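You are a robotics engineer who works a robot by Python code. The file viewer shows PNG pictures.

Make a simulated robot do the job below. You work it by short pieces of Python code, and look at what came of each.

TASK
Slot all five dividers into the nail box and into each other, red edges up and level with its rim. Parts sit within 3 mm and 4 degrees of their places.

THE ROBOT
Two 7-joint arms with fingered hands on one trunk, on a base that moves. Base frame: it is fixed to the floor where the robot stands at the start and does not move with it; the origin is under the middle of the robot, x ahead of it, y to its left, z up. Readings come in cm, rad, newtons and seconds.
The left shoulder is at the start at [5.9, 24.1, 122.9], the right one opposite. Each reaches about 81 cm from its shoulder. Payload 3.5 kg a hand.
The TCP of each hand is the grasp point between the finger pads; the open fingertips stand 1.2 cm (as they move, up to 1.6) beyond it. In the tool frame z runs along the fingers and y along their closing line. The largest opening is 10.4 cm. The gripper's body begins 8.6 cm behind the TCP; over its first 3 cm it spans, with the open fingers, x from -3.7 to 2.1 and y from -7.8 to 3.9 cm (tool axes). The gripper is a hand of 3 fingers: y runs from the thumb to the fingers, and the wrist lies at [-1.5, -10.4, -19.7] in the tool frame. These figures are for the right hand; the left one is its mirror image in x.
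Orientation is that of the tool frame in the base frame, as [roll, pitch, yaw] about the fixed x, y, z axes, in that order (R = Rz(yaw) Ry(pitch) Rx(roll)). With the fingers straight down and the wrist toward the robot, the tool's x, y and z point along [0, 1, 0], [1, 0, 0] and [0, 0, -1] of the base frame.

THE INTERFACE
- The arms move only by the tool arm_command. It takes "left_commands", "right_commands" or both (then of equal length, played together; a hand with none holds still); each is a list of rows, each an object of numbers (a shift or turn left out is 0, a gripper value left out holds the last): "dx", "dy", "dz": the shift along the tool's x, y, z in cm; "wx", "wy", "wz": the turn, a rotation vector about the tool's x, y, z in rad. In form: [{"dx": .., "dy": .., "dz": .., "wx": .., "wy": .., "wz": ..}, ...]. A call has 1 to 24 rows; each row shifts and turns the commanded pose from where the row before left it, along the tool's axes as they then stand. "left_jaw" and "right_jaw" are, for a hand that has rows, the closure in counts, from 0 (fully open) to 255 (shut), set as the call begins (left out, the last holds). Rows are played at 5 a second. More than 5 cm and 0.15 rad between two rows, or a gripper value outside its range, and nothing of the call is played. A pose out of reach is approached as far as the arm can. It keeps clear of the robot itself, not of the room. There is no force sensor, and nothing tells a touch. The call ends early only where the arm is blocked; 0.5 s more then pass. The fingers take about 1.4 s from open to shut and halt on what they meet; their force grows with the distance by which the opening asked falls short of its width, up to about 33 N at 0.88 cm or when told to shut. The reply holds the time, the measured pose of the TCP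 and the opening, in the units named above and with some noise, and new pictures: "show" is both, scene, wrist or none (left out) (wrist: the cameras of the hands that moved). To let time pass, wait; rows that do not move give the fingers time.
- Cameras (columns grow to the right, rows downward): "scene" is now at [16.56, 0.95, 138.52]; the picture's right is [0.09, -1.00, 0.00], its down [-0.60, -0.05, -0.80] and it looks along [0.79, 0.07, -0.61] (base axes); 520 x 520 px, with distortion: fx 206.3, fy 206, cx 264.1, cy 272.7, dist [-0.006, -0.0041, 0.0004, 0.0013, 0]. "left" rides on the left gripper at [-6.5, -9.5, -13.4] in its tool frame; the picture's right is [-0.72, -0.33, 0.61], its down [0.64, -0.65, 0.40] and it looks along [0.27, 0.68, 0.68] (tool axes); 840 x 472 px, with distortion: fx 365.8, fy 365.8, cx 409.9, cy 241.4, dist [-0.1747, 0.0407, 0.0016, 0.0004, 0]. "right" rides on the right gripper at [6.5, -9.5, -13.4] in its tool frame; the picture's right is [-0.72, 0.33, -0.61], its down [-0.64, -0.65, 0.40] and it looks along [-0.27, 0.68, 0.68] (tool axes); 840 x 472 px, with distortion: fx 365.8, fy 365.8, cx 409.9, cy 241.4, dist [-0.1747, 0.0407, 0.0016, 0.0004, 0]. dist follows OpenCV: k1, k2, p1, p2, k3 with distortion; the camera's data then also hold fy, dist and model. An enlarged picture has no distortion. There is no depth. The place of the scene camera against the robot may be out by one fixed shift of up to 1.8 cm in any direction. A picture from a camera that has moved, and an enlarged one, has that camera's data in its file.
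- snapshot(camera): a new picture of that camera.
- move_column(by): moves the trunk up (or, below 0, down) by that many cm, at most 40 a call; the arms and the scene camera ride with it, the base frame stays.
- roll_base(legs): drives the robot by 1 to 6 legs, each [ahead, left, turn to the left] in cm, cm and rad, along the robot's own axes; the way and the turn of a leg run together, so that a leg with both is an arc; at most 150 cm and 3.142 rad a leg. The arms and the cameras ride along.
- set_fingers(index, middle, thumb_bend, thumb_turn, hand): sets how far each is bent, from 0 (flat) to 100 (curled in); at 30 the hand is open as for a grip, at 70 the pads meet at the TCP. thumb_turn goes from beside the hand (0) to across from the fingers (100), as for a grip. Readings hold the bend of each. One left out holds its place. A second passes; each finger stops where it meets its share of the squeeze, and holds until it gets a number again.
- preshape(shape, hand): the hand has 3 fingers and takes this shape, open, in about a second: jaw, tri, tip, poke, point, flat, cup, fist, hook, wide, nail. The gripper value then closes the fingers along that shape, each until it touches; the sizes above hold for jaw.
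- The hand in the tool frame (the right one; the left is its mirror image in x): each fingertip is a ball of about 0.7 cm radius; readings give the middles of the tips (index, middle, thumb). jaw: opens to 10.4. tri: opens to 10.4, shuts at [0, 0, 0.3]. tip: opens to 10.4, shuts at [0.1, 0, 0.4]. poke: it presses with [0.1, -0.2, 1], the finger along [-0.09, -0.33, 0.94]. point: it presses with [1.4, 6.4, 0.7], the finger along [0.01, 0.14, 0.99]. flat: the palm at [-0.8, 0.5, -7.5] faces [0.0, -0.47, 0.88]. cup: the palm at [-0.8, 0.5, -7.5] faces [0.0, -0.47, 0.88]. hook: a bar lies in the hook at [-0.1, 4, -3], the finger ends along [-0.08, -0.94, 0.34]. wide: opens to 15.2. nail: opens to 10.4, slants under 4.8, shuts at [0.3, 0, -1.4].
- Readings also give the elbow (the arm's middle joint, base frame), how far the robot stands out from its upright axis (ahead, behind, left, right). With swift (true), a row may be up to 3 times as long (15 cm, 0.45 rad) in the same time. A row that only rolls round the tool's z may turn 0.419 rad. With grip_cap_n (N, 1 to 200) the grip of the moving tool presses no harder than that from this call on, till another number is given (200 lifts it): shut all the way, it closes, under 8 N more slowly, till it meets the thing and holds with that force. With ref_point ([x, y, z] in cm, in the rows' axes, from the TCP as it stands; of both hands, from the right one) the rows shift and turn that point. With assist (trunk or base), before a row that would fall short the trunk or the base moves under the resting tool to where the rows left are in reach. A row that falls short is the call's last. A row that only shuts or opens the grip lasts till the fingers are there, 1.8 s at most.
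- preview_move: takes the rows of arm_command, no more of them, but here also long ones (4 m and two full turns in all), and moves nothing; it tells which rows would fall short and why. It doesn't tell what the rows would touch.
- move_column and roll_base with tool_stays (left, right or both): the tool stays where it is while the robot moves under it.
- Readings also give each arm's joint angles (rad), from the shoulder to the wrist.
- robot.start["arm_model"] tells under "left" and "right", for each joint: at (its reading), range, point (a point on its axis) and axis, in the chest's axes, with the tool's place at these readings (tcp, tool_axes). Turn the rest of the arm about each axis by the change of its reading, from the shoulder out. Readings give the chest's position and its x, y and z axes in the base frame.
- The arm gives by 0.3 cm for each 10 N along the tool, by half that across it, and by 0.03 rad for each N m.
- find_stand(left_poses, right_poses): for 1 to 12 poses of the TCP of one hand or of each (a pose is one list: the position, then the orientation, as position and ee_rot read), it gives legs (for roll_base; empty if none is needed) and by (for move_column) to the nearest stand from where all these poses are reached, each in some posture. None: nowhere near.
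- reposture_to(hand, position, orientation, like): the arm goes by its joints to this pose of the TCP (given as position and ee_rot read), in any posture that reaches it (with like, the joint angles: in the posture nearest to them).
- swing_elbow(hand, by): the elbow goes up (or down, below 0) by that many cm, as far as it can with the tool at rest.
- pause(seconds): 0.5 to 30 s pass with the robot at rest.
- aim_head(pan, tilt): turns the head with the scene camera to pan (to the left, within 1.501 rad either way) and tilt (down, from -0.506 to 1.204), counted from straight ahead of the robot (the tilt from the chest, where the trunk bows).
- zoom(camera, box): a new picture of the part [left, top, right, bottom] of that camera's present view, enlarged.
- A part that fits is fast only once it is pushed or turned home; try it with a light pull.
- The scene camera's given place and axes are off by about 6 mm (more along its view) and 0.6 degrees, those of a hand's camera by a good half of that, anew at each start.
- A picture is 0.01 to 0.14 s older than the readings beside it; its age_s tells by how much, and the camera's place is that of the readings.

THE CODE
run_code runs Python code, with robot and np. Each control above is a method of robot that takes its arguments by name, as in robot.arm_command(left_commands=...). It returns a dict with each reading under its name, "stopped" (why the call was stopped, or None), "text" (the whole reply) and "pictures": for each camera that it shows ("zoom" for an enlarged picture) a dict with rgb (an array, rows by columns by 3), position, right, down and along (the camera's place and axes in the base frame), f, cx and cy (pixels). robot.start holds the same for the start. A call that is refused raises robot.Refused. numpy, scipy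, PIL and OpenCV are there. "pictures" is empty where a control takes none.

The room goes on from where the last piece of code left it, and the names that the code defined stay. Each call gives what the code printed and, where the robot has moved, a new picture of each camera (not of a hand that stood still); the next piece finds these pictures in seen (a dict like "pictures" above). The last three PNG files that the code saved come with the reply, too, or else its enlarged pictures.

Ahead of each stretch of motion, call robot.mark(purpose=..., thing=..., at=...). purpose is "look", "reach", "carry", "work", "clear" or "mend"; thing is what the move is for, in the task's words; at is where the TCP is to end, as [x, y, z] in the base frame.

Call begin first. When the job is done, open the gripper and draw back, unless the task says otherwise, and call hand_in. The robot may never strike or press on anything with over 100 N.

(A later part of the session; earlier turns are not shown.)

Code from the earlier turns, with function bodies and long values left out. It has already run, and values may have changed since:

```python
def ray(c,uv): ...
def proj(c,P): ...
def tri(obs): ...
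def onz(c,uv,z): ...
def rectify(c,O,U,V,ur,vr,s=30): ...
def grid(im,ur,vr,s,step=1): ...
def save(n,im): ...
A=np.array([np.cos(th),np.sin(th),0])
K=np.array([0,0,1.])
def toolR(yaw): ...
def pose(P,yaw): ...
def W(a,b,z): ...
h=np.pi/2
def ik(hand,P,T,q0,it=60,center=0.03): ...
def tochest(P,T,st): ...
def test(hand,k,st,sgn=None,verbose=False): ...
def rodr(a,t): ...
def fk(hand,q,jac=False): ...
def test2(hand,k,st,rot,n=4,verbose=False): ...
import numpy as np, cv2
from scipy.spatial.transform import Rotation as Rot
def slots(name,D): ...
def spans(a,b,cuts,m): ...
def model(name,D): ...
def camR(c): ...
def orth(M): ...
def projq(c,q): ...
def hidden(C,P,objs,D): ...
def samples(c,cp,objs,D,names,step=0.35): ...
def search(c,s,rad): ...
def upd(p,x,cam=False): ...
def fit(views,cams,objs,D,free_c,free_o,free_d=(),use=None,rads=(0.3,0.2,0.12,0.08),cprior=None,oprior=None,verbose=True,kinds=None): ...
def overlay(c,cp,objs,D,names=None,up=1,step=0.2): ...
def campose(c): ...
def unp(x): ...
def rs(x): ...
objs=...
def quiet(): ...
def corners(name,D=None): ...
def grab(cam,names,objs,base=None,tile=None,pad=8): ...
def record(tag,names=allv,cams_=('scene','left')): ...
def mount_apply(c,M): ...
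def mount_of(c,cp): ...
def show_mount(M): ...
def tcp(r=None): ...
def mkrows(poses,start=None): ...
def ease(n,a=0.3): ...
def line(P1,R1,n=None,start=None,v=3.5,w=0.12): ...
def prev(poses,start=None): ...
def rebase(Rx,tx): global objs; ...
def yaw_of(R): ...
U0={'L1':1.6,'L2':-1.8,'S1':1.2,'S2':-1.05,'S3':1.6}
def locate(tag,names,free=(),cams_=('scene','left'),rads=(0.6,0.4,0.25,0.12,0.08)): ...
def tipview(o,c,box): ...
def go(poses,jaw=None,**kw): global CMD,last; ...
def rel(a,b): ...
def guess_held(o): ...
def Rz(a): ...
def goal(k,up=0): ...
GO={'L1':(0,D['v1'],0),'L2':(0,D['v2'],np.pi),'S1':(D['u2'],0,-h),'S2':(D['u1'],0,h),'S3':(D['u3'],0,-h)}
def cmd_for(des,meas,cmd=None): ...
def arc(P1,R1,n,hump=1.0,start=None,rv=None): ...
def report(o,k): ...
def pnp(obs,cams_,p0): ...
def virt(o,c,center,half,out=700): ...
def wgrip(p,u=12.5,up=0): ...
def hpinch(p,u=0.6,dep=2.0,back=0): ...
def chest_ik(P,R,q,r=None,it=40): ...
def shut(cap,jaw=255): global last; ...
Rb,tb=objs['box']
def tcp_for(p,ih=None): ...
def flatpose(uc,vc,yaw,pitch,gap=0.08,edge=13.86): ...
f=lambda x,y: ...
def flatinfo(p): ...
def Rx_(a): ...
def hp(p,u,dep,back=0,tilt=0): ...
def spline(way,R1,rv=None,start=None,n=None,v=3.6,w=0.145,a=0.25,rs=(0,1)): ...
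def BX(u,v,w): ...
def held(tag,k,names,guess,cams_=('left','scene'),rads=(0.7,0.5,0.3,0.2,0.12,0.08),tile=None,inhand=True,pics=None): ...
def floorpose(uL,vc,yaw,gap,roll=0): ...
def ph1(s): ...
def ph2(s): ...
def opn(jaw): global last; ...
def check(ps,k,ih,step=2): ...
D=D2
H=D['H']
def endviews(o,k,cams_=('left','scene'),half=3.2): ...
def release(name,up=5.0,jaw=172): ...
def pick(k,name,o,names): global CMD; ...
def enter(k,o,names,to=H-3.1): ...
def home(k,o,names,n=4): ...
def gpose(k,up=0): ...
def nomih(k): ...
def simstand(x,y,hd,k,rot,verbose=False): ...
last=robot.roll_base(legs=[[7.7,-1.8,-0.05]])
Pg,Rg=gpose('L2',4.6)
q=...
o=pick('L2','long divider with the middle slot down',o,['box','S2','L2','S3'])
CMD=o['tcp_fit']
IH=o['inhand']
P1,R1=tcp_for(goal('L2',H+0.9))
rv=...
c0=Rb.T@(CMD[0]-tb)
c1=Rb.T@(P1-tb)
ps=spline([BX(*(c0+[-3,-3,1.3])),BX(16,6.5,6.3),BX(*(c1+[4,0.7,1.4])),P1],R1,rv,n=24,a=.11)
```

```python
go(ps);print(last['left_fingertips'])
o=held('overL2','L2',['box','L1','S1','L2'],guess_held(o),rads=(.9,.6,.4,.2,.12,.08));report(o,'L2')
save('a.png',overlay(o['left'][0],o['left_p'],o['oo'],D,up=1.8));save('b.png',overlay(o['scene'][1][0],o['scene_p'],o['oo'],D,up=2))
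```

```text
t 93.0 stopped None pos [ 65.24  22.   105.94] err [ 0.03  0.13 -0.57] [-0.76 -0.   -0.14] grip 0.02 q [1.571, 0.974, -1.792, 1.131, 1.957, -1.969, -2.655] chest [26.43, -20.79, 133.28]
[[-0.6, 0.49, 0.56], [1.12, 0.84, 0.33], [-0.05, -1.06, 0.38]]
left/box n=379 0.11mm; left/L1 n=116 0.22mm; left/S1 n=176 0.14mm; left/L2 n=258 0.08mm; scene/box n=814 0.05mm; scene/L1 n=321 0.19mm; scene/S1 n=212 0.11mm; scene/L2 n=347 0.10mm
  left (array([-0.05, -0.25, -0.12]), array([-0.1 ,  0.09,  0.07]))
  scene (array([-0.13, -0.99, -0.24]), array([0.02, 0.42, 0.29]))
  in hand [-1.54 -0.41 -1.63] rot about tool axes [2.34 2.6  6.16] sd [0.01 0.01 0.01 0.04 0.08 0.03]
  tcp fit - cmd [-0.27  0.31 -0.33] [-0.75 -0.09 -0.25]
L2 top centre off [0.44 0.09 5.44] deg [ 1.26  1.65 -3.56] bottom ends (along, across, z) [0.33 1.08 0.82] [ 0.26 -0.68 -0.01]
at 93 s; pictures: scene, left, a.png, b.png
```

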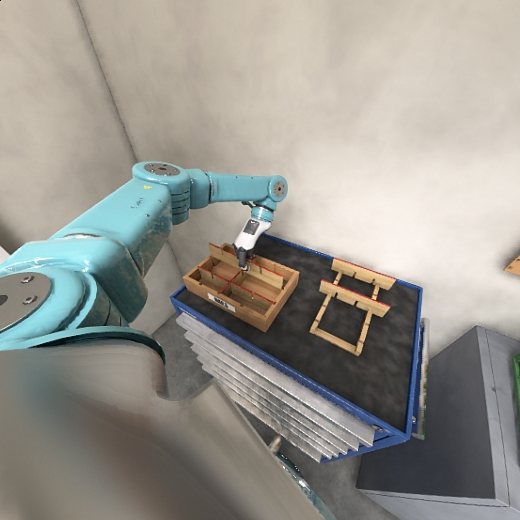

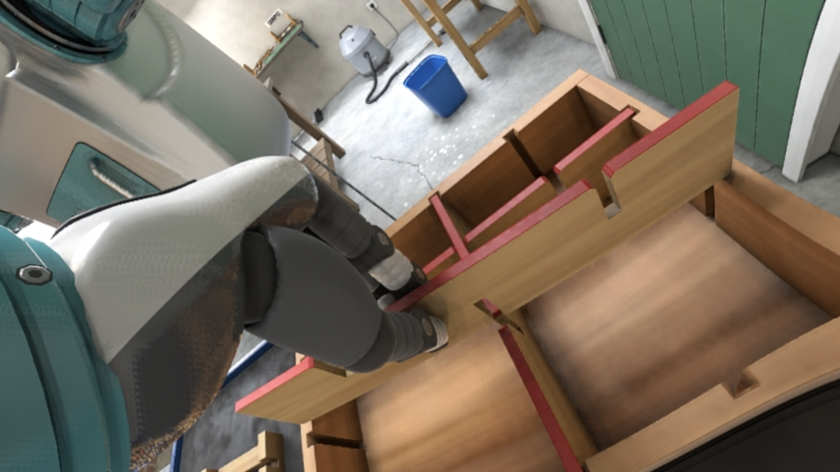

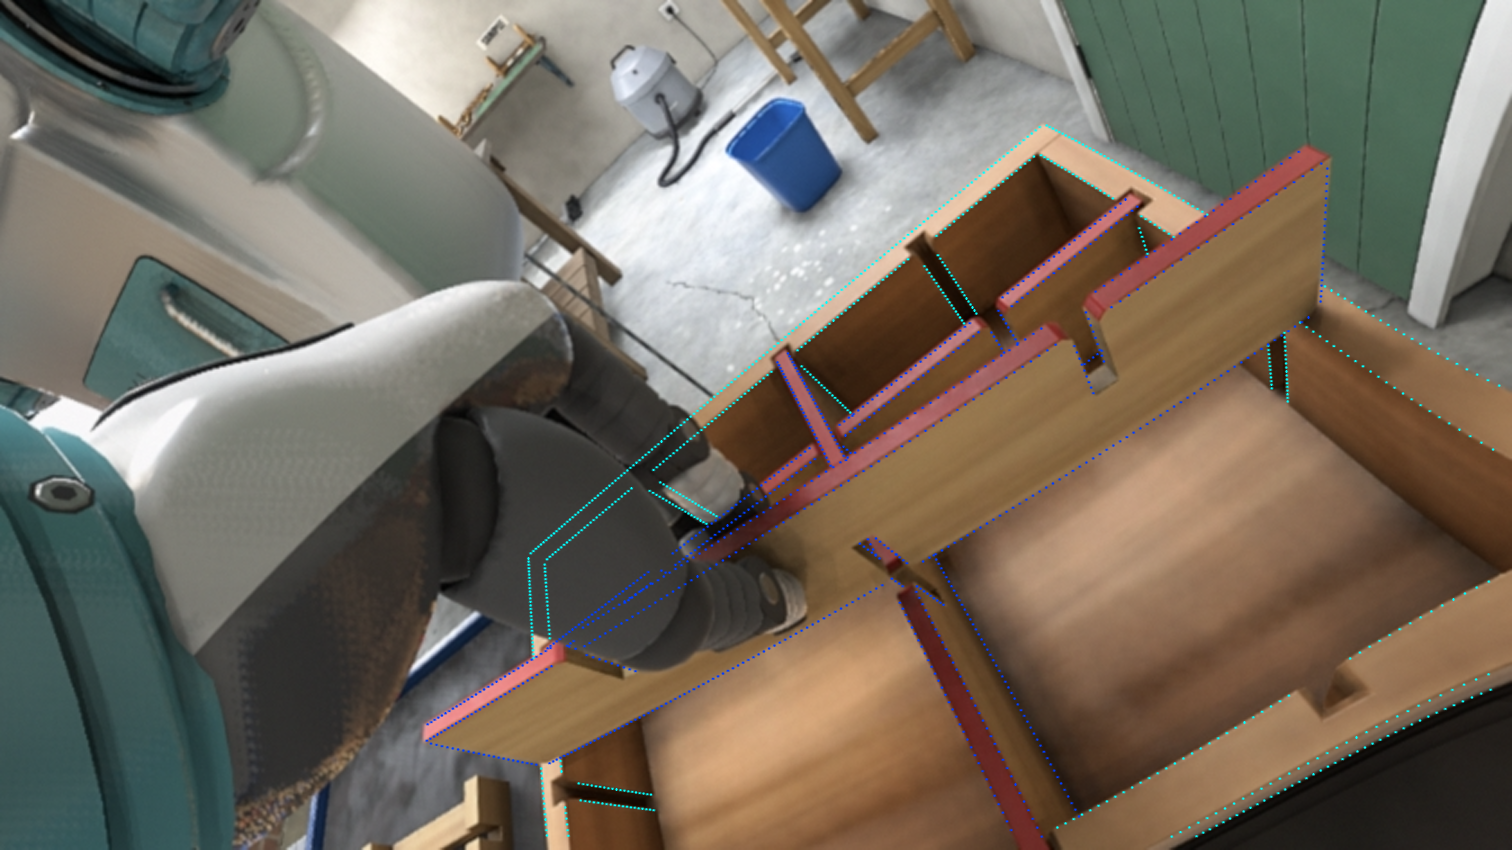

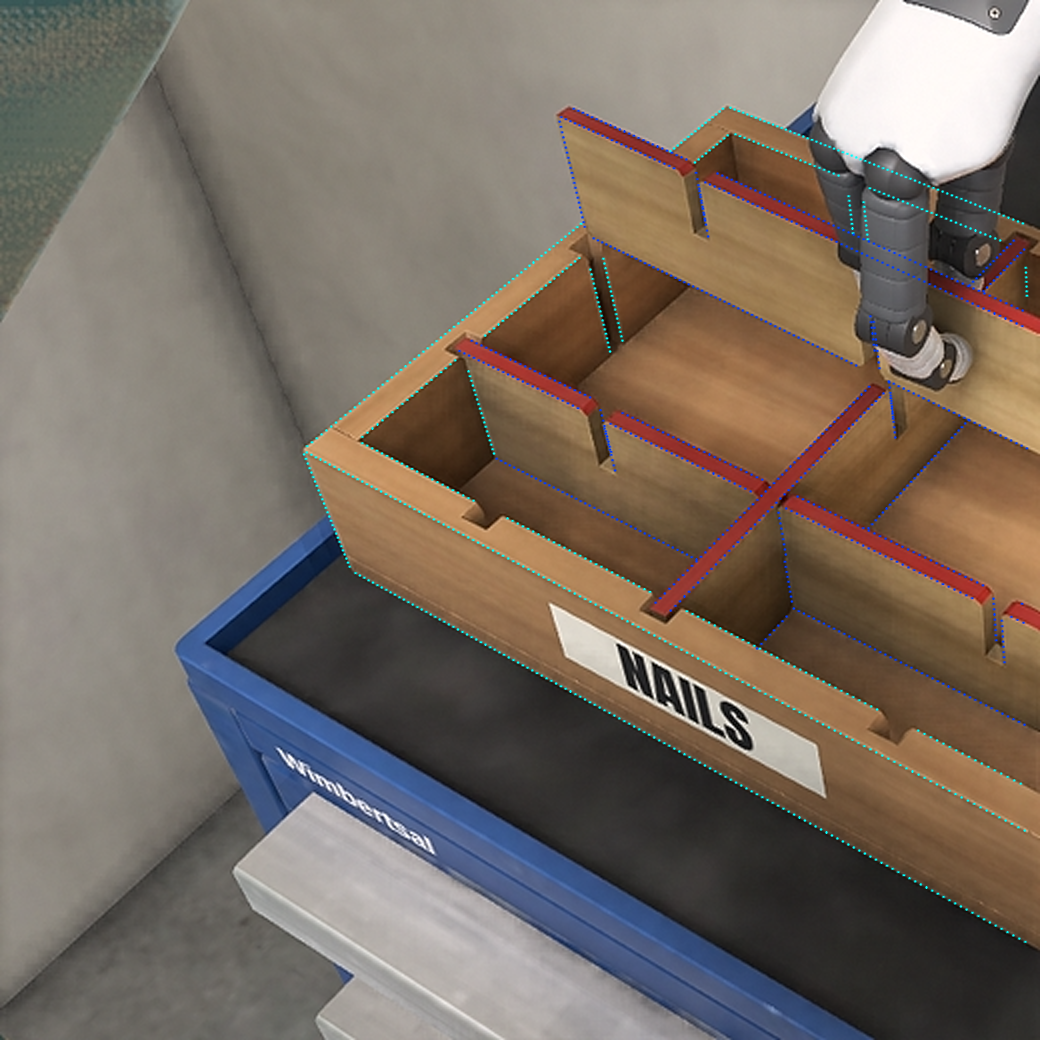

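```python
P1,R1=cmd_for(goal('L2',H+0.65),o['obj'])
ps=line(P1,R1,n=5,start=CMD);ps=[(P+dz*K,R) for (P,R),dz in zip(ps,[.3,.4,.3,.1,0])]
go(ps);print(last['left_fingertips'])
o=held('overL2b','L2',['box','L1','S1','L2'],guess_held(o),rads=(.9,.6,.4,.2,.12,.08));report(o,'L2')
save('a.png',overlay(o['left'][0],o['left_p'],o['oo'],D,up=1.8))
```

```text
t 94.3 stopped None pos [ 65.55  21.76 106.26] err [ 0.03  0.24 -0.44] [-0.84  0.06 -0.6 ] grip 0.02 q [1.574, 0.979, -1.78, 1.148, 1.965, -1.95, -2.574] chest [26.44, -20.8, 133.28]
[[-0.6, 0.49, 0.56], [1.12, 0.84, 0.33], [-0.05, -1.06, 0.38]]
left/box n=356 0.12mm; left/L1 n=112 0.25mm; left/S1 n=175 0.15mm; left/L2 n=266 0.08mm; scene/box n=804 0.05mm; scene/L1 n=323 0.18mm; scene/S1 n=204 0.09mm; scene/L2 n=349 0.08mm
  left (array([ 0.07, -0.33, -0.24]), array([-0.04, -0.03,  0.08]))
  scene (array([-0.14, -0.98, -0.25]), array([0.02, 0.42, 0.3 ]))
  in hand [-1.55 -0.4  -1.61] rot about tool axes [2.33 2.78 6.1 ] sd [0.01 0.01 0.01 0.05 0.08 0.03]
  tcp fit - cmd [-0.26  0.28 -0.27] [-0.83 -0.21 -0.52]
L2 top centre off [-0.02 -0.01  5.73] deg [-0.06  0.29 -0.19] bottom ends (along, across, z) [-0.05  0.03  0.76] [-0.05 -0.06  0.62]
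at 94 s; pictures: scene, left, a.png
```

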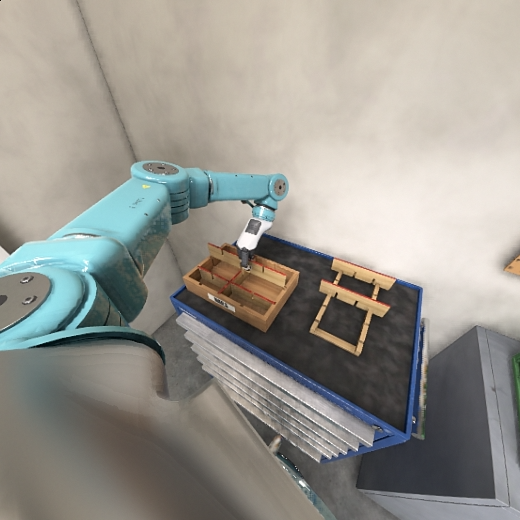

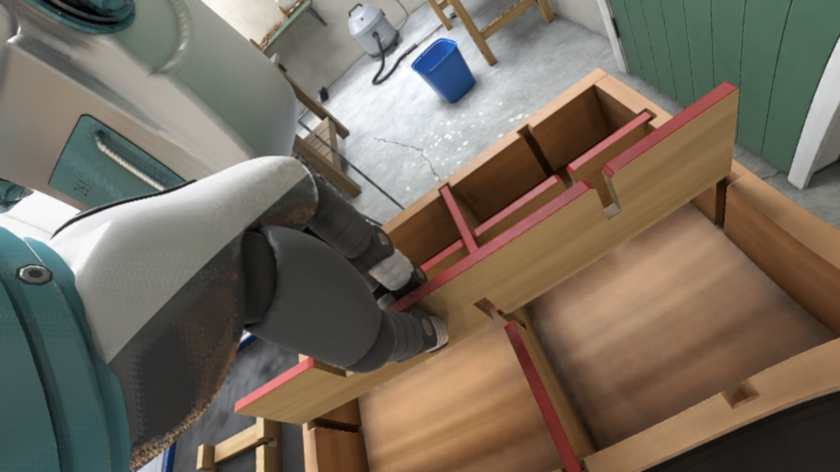

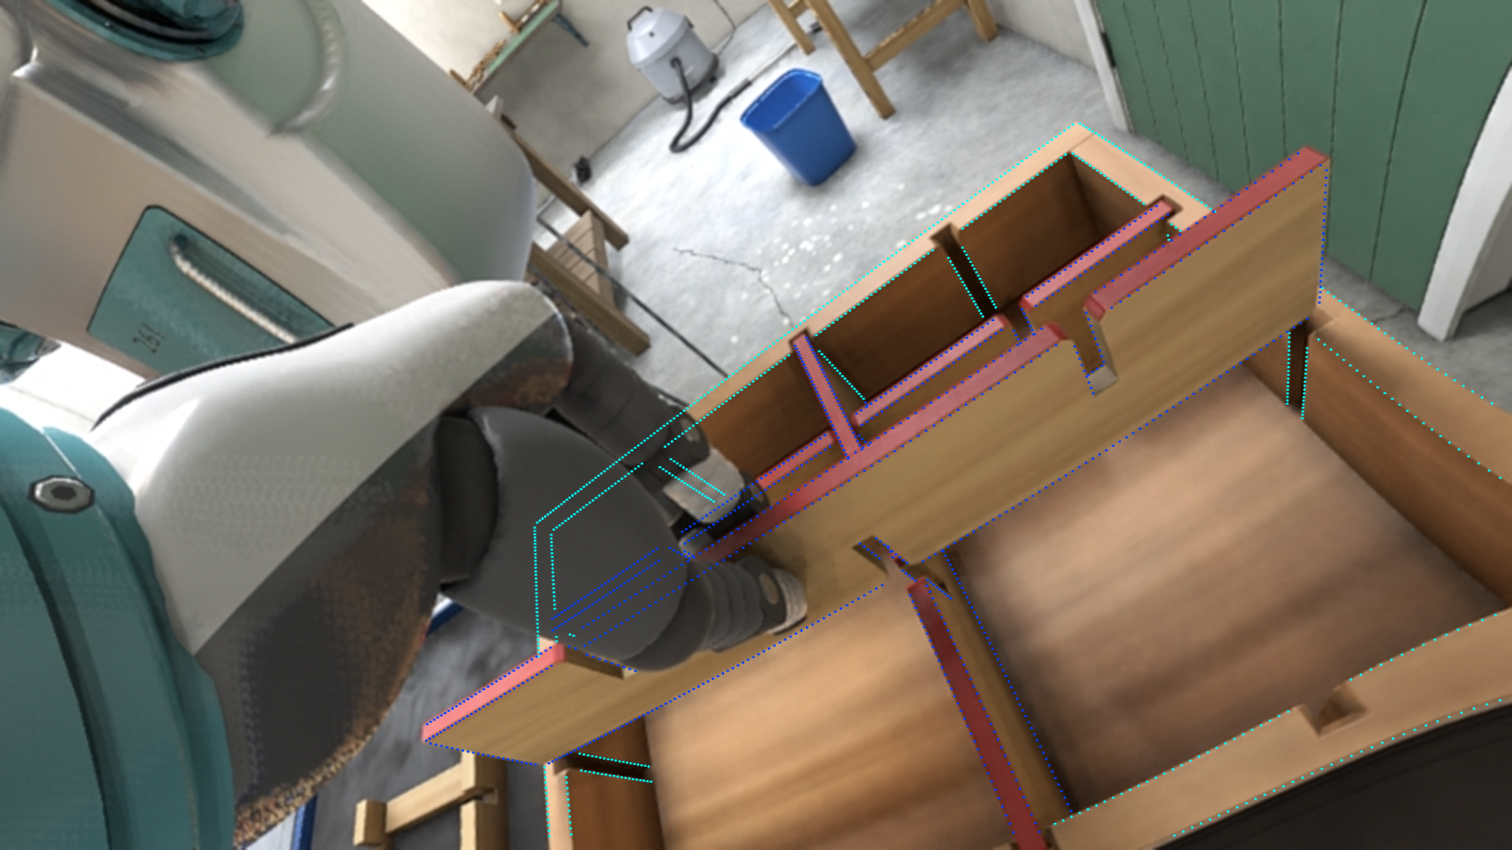

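```python
o=enter('L2',o,['box','L1','S1','L2'])
save('a.png',overlay(o['left'][0],o['left_p'],o['oo'],D,up=1.8))
```

```text
t 96.2 stopped None pos [ 65.62  21.7  102.46] err [ 0.11  0.15 -0.44] [-0.44 -0.07 -0.35] grip 0.02 q [1.491, 0.944, -1.78, 1.093, 1.939, -1.88, -2.606] chest [26.43, -20.79, 133.28]
[[-0.6, 0.49, 0.56], [1.12, 0.84, 0.33], [-0.17, -1.01, 0.39]]
left/box n=354 0.12mm; left/L1 n=212 0.24mm; left/S1 n=194 0.11mm; left/L2 n=256 0.12mm; scene/box n=846 0.05mm; scene/L1 n=321 0.18mm; scene/S1 n=172 0.13mm; scene/L2 n=319 0.10mm
  left (array([ 0.03, -0.33, -0.08]), array([-0.05,  0.06,  0.03]))
  scene (array([-0.13, -0.98, -0.25]), array([0.02, 0.43, 0.3 ]))
  in hand [-1.6  -0.4  -1.57] rot about tool axes [2.03 4.09 6.39] sd [0.01 0.01 0.01 0.05 0.09 0.03]
  tcp fit - cmd [-0.18  0.31 -0.27] [-0.45 -0.33 -0.26]
L2 top centre off [ 0.05 -0.06  1.91] deg [0.03 0.98 0.  ] bottom ends (along, across, z) [-0.03 -0.05 -2.89] [-0.04 -0.05 -3.37]
at 96 s; pictures: scene, left, a.png
```

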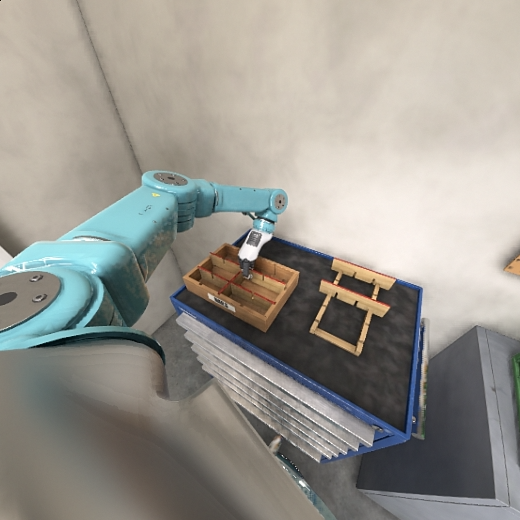

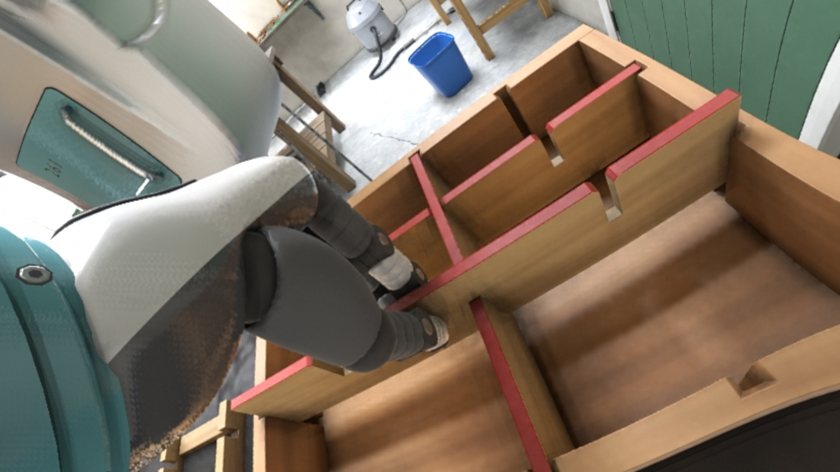

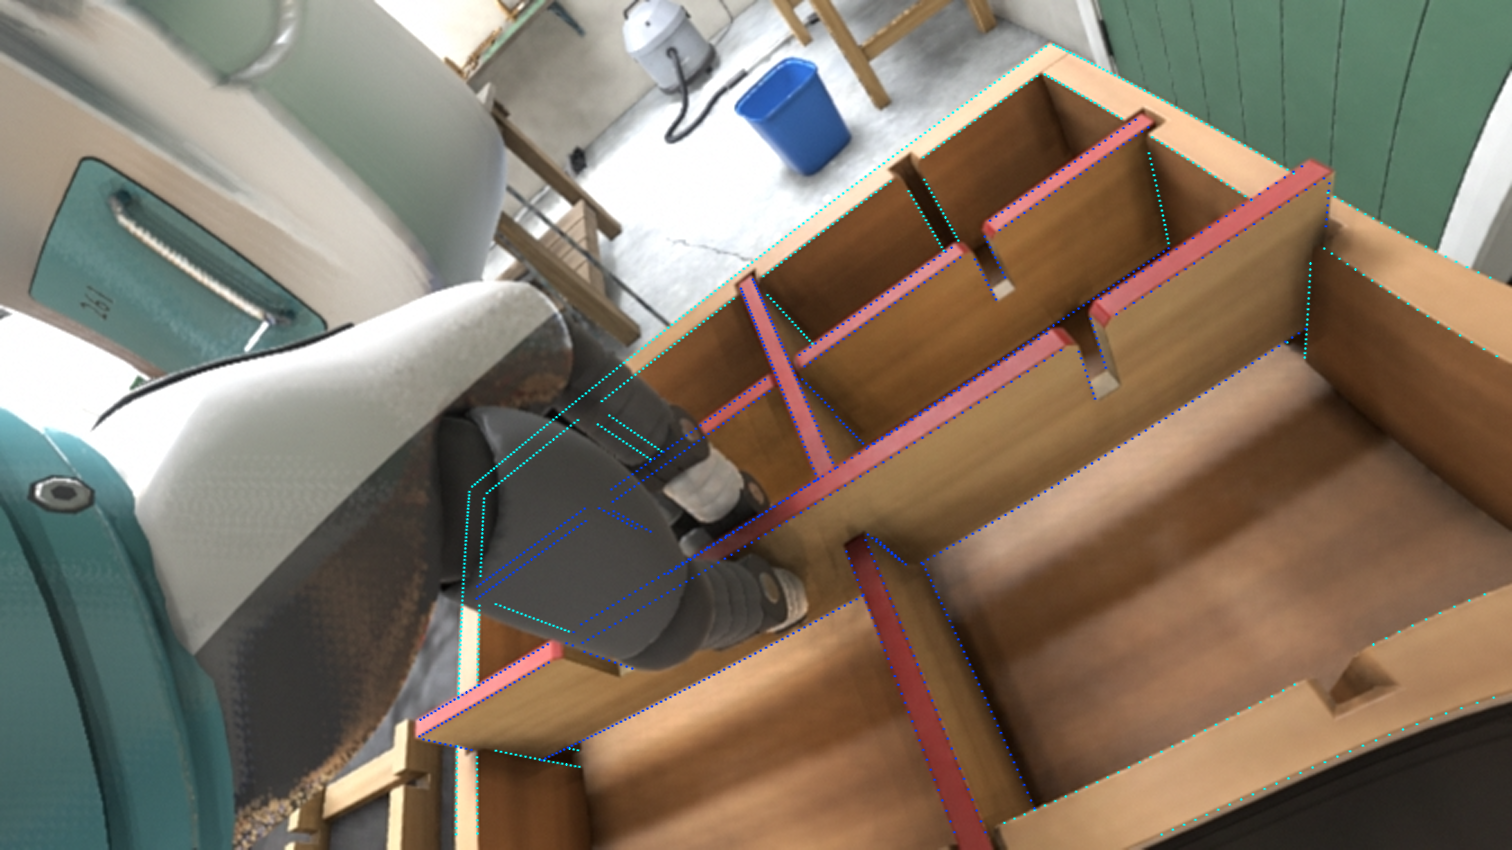

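```python
o=home('L2',o,['box','L1','S1','L2'])
save('a.png',endviews(o,'L2'))
```

```text
t 97.3 stopped None pos [ 65.63  21.55 100.56] err [ 0.16  0.04 -0.32] [-0.52 -0.2  -0.36] grip 0.02 q [1.449, 0.918, -1.782, 1.065, 1.923, -1.847, -2.611] chest [26.4, -20.81, 133.28]
[[-0.6, 0.49, 0.56], [0.99, 0.83, 0.43], [-0.17, -1.01, 0.39]]
left/box n=339 0.11mm; left/L1 n=201 0.21mm; left/S1 n=202 0.11mm; left/L2 n=250 0.10mm; scene/box n=887 0.05mm; scene/L1 n=322 0.17mm; scene/S1 n=155 0.16mm; scene/L2 n=298 0.13mm
  left (array([ 0.07, -0.13, -0.08]), array([-0.09,  0.09,  0.06]))
  scene (array([-0.14, -0.96, -0.25]), array([0.  , 0.42, 0.3 ]))
  in hand [-1.71 -0.4  -1.6 ] rot about tool axes [1.89 4.13 6.35] sd [0.01 0.01 0.01 0.05 0.1  0.04]
  tcp fit - cmd [-0.14  0.17 -0.21] [-0.43 -0.26 -0.31]
L2 top centre off [-0.04 -0.    0.02] deg [0.2  0.03 0.01] bottom ends (along, across, z) [-0.04  0.01 -5.02] [-0.04  0.02 -5.03]
at 97 s; pictures: scene, left, a.png
```

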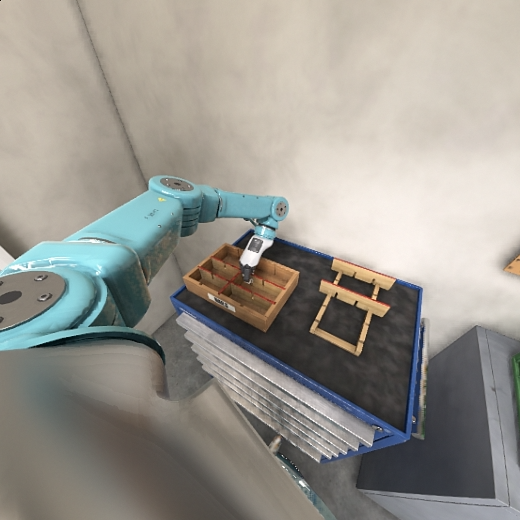

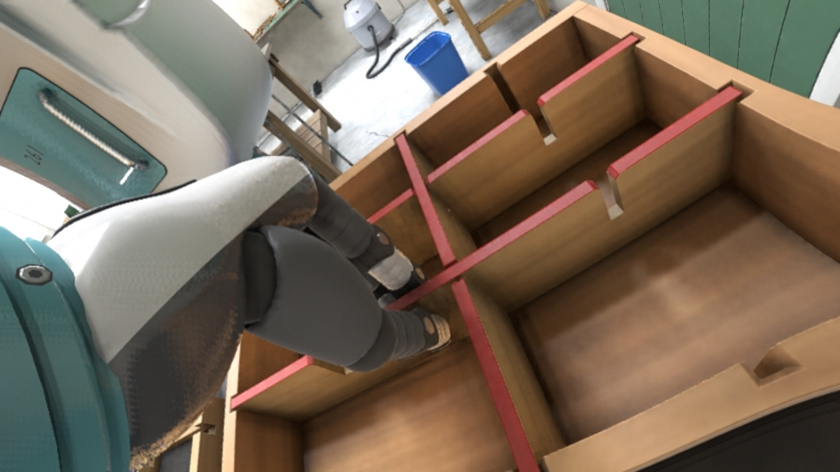

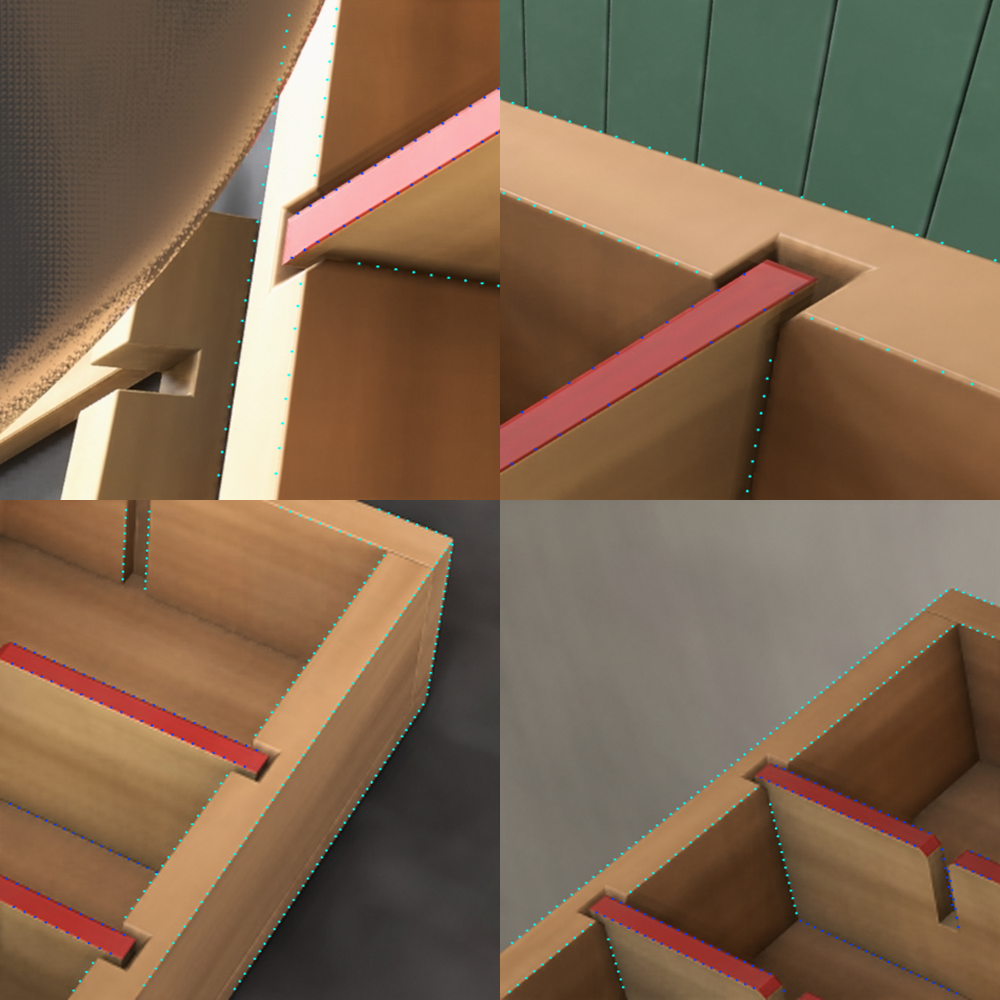

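```python
objs['L2']=goal('L2');CMD=o['tcp_fit']
release('long divider with the middle slot down',up=5.0)
robot.mark(purpose='reach',thing='nearer short divider with two slots down',at=[float(x) for x in gpose('S2')[0]])
Pg,Rg=gpose('S2',4.6);rv=Rot.from_matrix(Rg@CMD[1].T).as_rotvec()
if rv[2]<0: rv=rv*(1-2*np.pi/np.linalg.norm(rv))
print(np.degrees(rv))
ps=spline([CMD[0]+Rb@[4,1,1.6],BX(16,6,5.6),Pg+Rb@[-4,-1,1.6],Pg],Rg,rv,n=24,a=0.115)
r=prev(ps,CMD);assert 'every row' in r['text']
go(ps)
o=held('preS2','S2',['box','L1','L2','S2','S3'],objs['S2'],rads=(.5,.3,.2,.12,.08),inhand=False)
print(rel(o['obj'],objs['S2']),rel(o['obj'],objs['box']))
save('a.png',overlay(o['left'][0],o['left_p'],o['oo'],D,up=1.8))
```

```text
t 99.8 stopped None pos [ 65.45  21.64 105.53] err [ 0.12 -0.04 -0.14] [-0.01  0.03  0.17] grip 3.31 q [1.555, 0.967, -1.778, 1.143, 1.946, -1.934, -2.553] chest [26.54, -20.78, 133.35]
[  4.33  -5.48 173.88]
every row is in reach
left fingertips at the last pose, as now bent (base frame): [[84.1, -5.0, 104.2], [83.7, -3.4, 104.2], [79.2, -5.5, 104.3]]
t 105.1 stopped None pos [ 81.59  -4.93 104.64] err [ 0.19 -0.05 -0.19] [-0.34  0.49 -0.14] grip 3.31 q [1.684, 0.592, -1.941, 1.662, 0.913, -1.152, 1.583] chest [26.55, -20.76, 132.98]
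left/box n=43 0.04mm; left/S2 n=156 0.05mm; left/S3 n=115 0.11mm; scene/box n=742 0.08mm; scene/L1 n=225 0.16mm; scene/L2 n=230 0.19mm; scene/S2 n=176 0.04mm; scene/S3 n=99 0.26mm
  left (array([ 0.07, -0.13, -0.17]), array([-0.35,  0.34,  0.2 ]))
  scene (array([-0.17, -0.88, -0.23]), array([-0.07,  0.39,  0.35]))
  in hand [-0.84 -0.52  2.63] rot about tool axes [-0.72  0.01  0.38] sd [0.04 0.02 0.04 0.19 0.17 0.15]
  tcp fit - cmd [ 0.22 -0.1  -0.04] [-0.08  0.21 -0.09]
(array([-0.03, -0.07,  0.04]), array([-0.04, -0.48, -0.47])) (array([32.02, 11.16, -0.2 ]), array([ 0.42, -0.05, -0.1 ]))
at 105 s; pictures: scene, left, a.png
```

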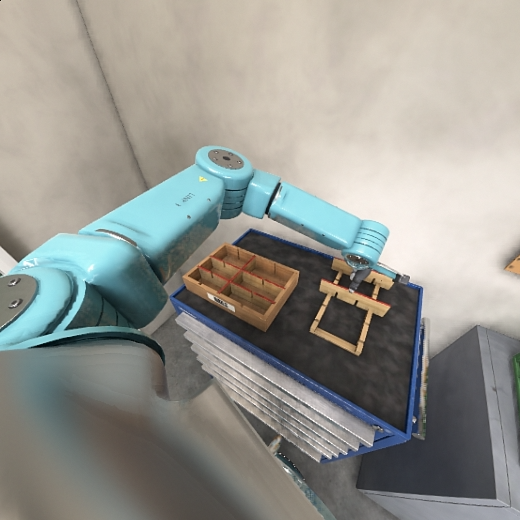

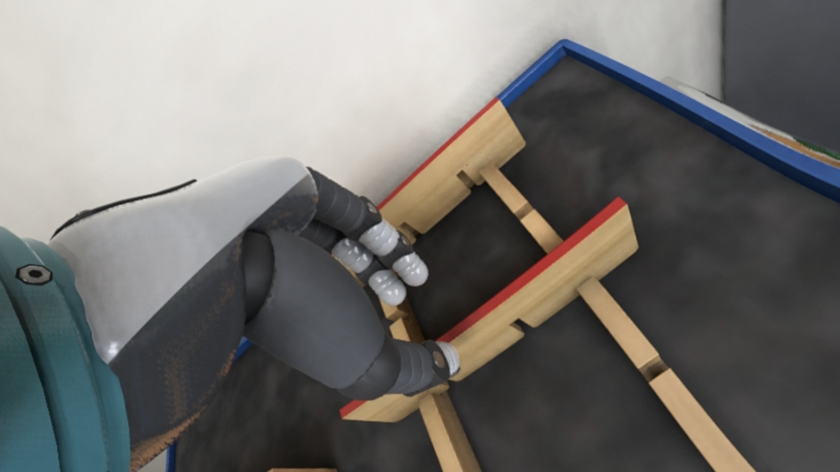

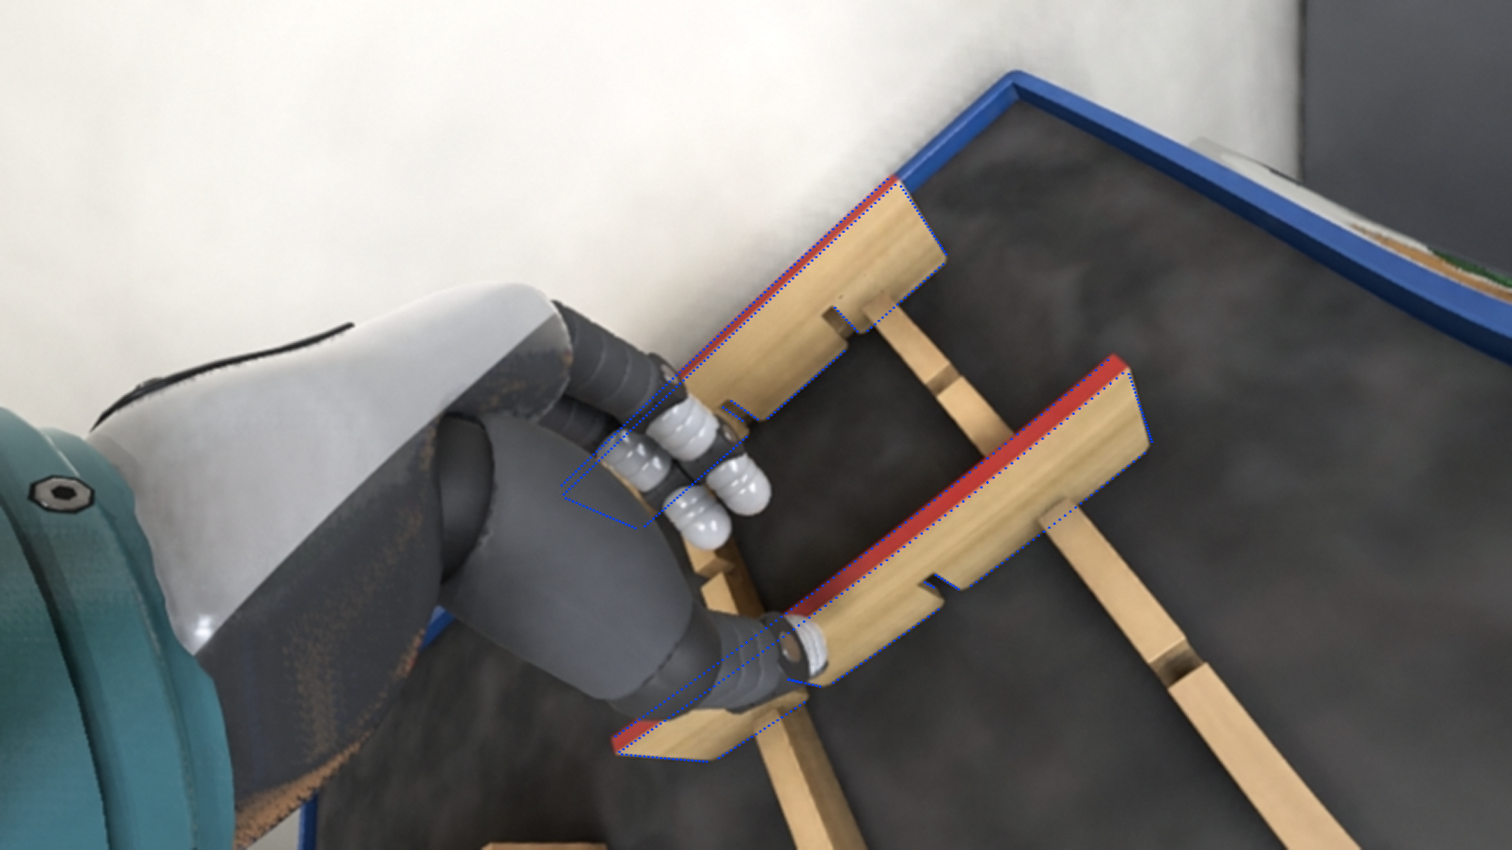

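```python
o=pick('S2','nearer short divider with two slots down',o,['box','L1','L2','S2','S3'])
CMD=o['tcp_fit'];IH=o['inhand']
P1,R1=tcp_for(goal('S2',H+0.9))
ps=arc(P1,R1,20,hump=1.2);check(ps,'S2',IH,3);prev(ps+[tcp_for(goal('S2',-.1))],CMD)
save('a.png',overlay(o['left'][0],o['left_p'],o['oo'],D,up=1.8))
```

```text
t 106.4 stopped None pos [ 81.34  -4.79 100.05] err [ 0.    0.09 -0.21] [0.04 0.1  0.28] grip 3.31 q [1.585, 0.565, -1.97, 1.611, 0.806, -1.1, 1.646] chest [26.54, -20.75, 133.31]
t 108.1 grip 0.37 [[-0.66, 0.63, 0.49], [1.15, 0.73, 0.33], [-0.05, -1.18, 0.34]] [69.0, 70.0, 67.0, 100.0]
left/S3 n=130 0.12mm; left/box n=37 0.09mm; left/S2 n=178 0.03mm
  left (array([ 0.09, -0.14, -0.23]), array([-0.24,  0.52,  0.05]))
  in hand [-0.96 -0.29 -1.97] rot about tool axes [ 1.67 -0.37  0.51] sd [0.05 0.04 0.04 0.21 0.22 0.21]
  tcp fit - cmd [ 0.11 -0.03 -0.04] [ 0.3  -0.03  0.43]
 moved (array([0.03, 0.08, 0.02]), array([-2.08, -0.06, -0.07]))
t 109.9 stopped None pos [ 81.51  -4.93 106.61] err [ 0.17 -0.05 -0.25] [ 0.06 -0.02  0.16] grip 0.45 q [1.733, 0.607, -1.936, 1.702, 0.942, -1.183, 1.574] chest [26.47, -20.73, 132.83]
[[-0.58, 0.76, 0.42], [1.15, 0.73, 0.33], [-0.03, -0.99, 0.19]]
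left/box n=58 0.05mm; left/S2 n=168 0.05mm; left/S3 n=121 0.08mm; scene/box n=751 0.07mm; scene/L1 n=227 0.16mm; scene/L2 n=229 0.19mm; scene/S2 n=173 0.03mm; scene/S3 n=94 0.13mm
  left (array([-0.04, -0.05, -0.21]), array([-0.34,  0.26,  0.11]))
  scene (array([-0.13, -0.87, -0.22]), array([-0.07,  0.43,  0.33]))
  in hand [-0.91 -0.1  -2.01] rot about tool axes [ 2.73 -1.47 -0.35] sd [0.04 0.02 0.03 0.13 0.17 0.13]
  tcp fit - cmd [ 0.02 -0.   -0.08] [ 0.19 -0.05  0.28]
[30.79 11.38  4.49] hand low [33.15 15.8   9.48] plate low 1.23 [ 1.36  0.64 -1.41  1.71  0.73 -1.44  1.35] 0.0 0.56
[27.27 10.27  4.88] hand low [29.02 14.97  9.87] plate low 1.66 [ 1.42  0.72 -1.5   1.8   0.76 -1.51  1.52] 0.0 0.5
[19.76  7.9   5.3 ] hand low [20.1  12.91 10.3 ] plate low 2.15 [ 1.58  0.87 -1.7   1.95  0.85 -1.61  1.83] 0.0 0.4
[11.31  5.24  5.39] hand low [10.05 10.07 10.41] plate low 2.31 [ 1.71  1.03 -1.87  2.05  0.94 -1.7   2.08] 0.0 0.31
[2.85 2.58 5.1 ] hand low [ 0.15  6.72 10.17] plate low 2.02 [ 1.77  1.2  -1.95  2.06  0.99 -1.78  2.24] 0.0 0.23
[-4.66  0.22  4.52] hand low [-8.4   3.37  9.63] plate low 1.44 [ 1.75  1.36 -1.94  2.01  1.01 -1.84  2.32] 0.0 0.17
[-8.18 -0.89  4.04] hand low [-12.3    1.7    9.18] plate low 0.98 [ 1.69  1.42 -1.89  1.96  1.02 -1.85  2.34] 0.0 0.15
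[-8.41 -0.96  3.96] hand low [-12.56   1.59   9.1 ] plate low 0.9 [ 1.68  1.43 -1.88  1.96  1.01 -1.85  2.35] 0.0 0.15
every row is in reach
left fingertips at the last pose, as now bent (base frame): [[61.3, 31.9, 99.6], [59.6, 31.6, 99.7], [61.1, 30.1, 99.7]]
at 110 s; pictures: scene, left, a.png
```

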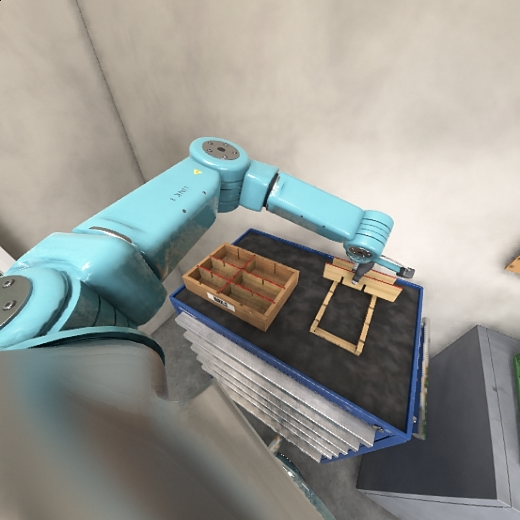

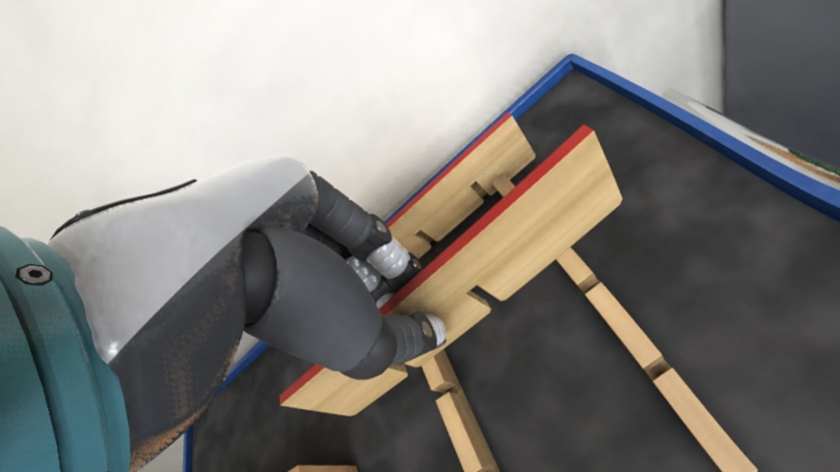

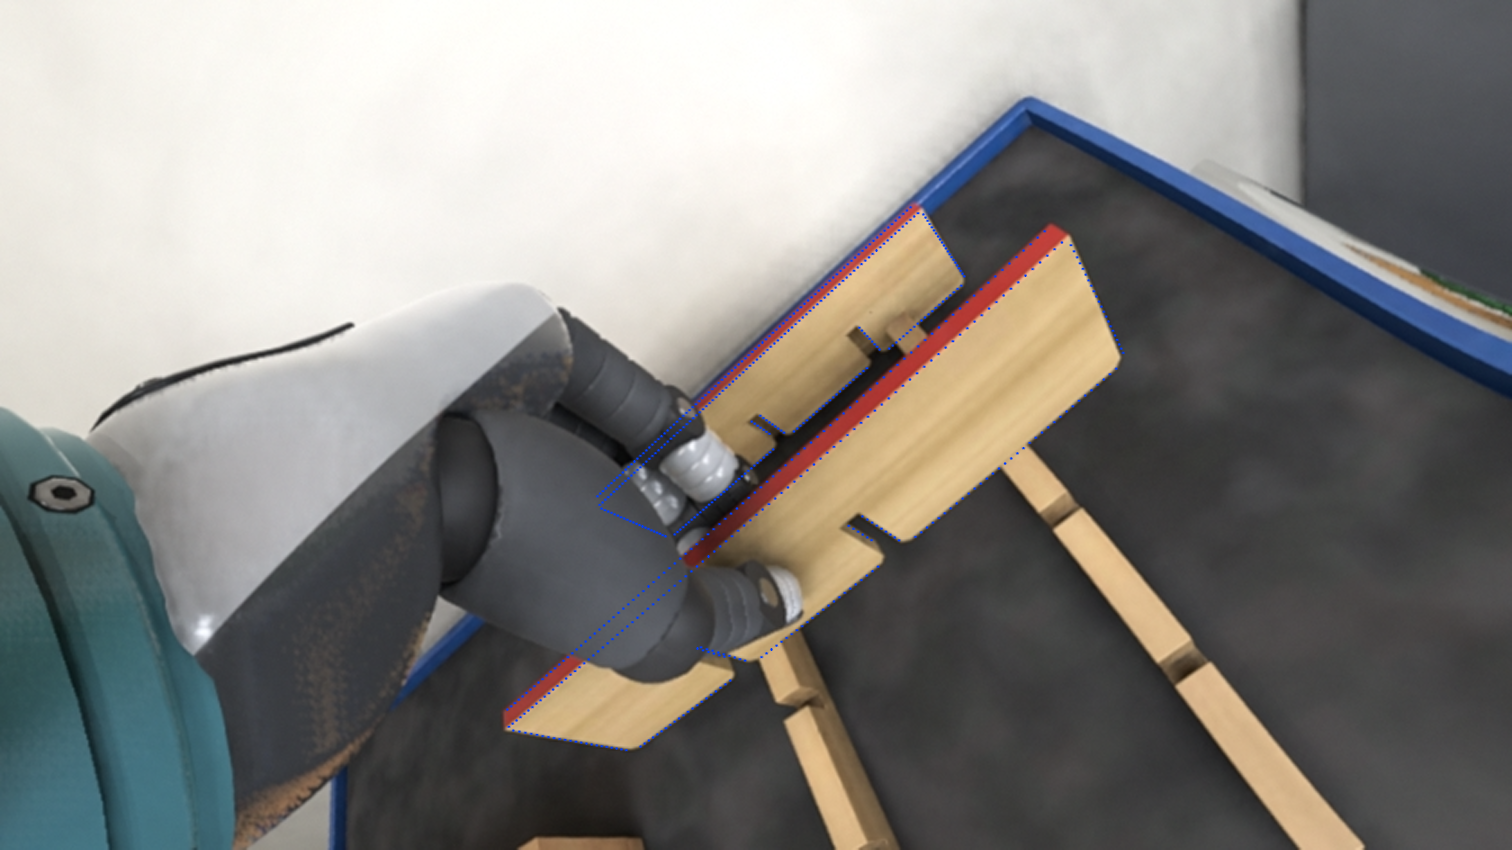

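```python
go(ps);print(last['left_fingertips'])
o=held('overS2','S2',['box','L1','S1','L2','S2'],guess_held(o),rads=(.9,.6,.4,.2,.12,.08));report(o,'S2')
save('a.png',overlay(o['left'][0],o['left_p'],o['oo'],D,up=1.8));save('b.png',overlay(o['scene'][1][0],o['scene_p'],o['oo'],D,up=2))
```

```text
t 114.4 stopped None pos [ 60.83  31.15 106.18] err [-0.01  0.13 -0.15] [-0.47  0.17 -0.28] grip 0.45 q [1.761, 1.417, -1.986, 1.946, 1.026, -1.82, 2.349] chest [26.56, -20.78, 133.07]
[[-0.58, 0.76, 0.42], [1.1, 0.71, 0.33], [-0.03, -0.99, 0.19]]
left/box n=168 0.08mm; left/S2 n=168 0.05mm; left/L1 n=66 0.08mm; left/S1 n=101 0.11mm; left/L2 n=117 0.14mm; scene/box n=852 0.06mm; scene/L1 n=308 0.14mm; scene/S1 n=260 0.09mm; scene/L2 n=323 0.18mm; scene/S2 n=244 0.11mm
  left (array([-0.16, -0.22, -0.04]), array([-0.36,  0.28,  0.18]))
  scene (array([-0.15, -0.9 , -0.21]), array([-0.05,  0.41,  0.29]))
  in hand [-0.97 -0.11 -1.98] rot about tool axes [ 1.97 -0.   -2.19] sd [0.02 0.02 0.02 0.12 0.12 0.1 ]
  tcp fit - cmd [-0.07  0.29 -0.09] [-0.37  0.29 -0.23]
S2 top centre off [0.06 0.3  5.81] deg [0.49 1.79 1.63] bottom ends (along, across, z) [-0.08  0.06  1.07] [-0.1   0.62  0.47]
at 114 s; pictures: scene, left, a.png, b.png
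```

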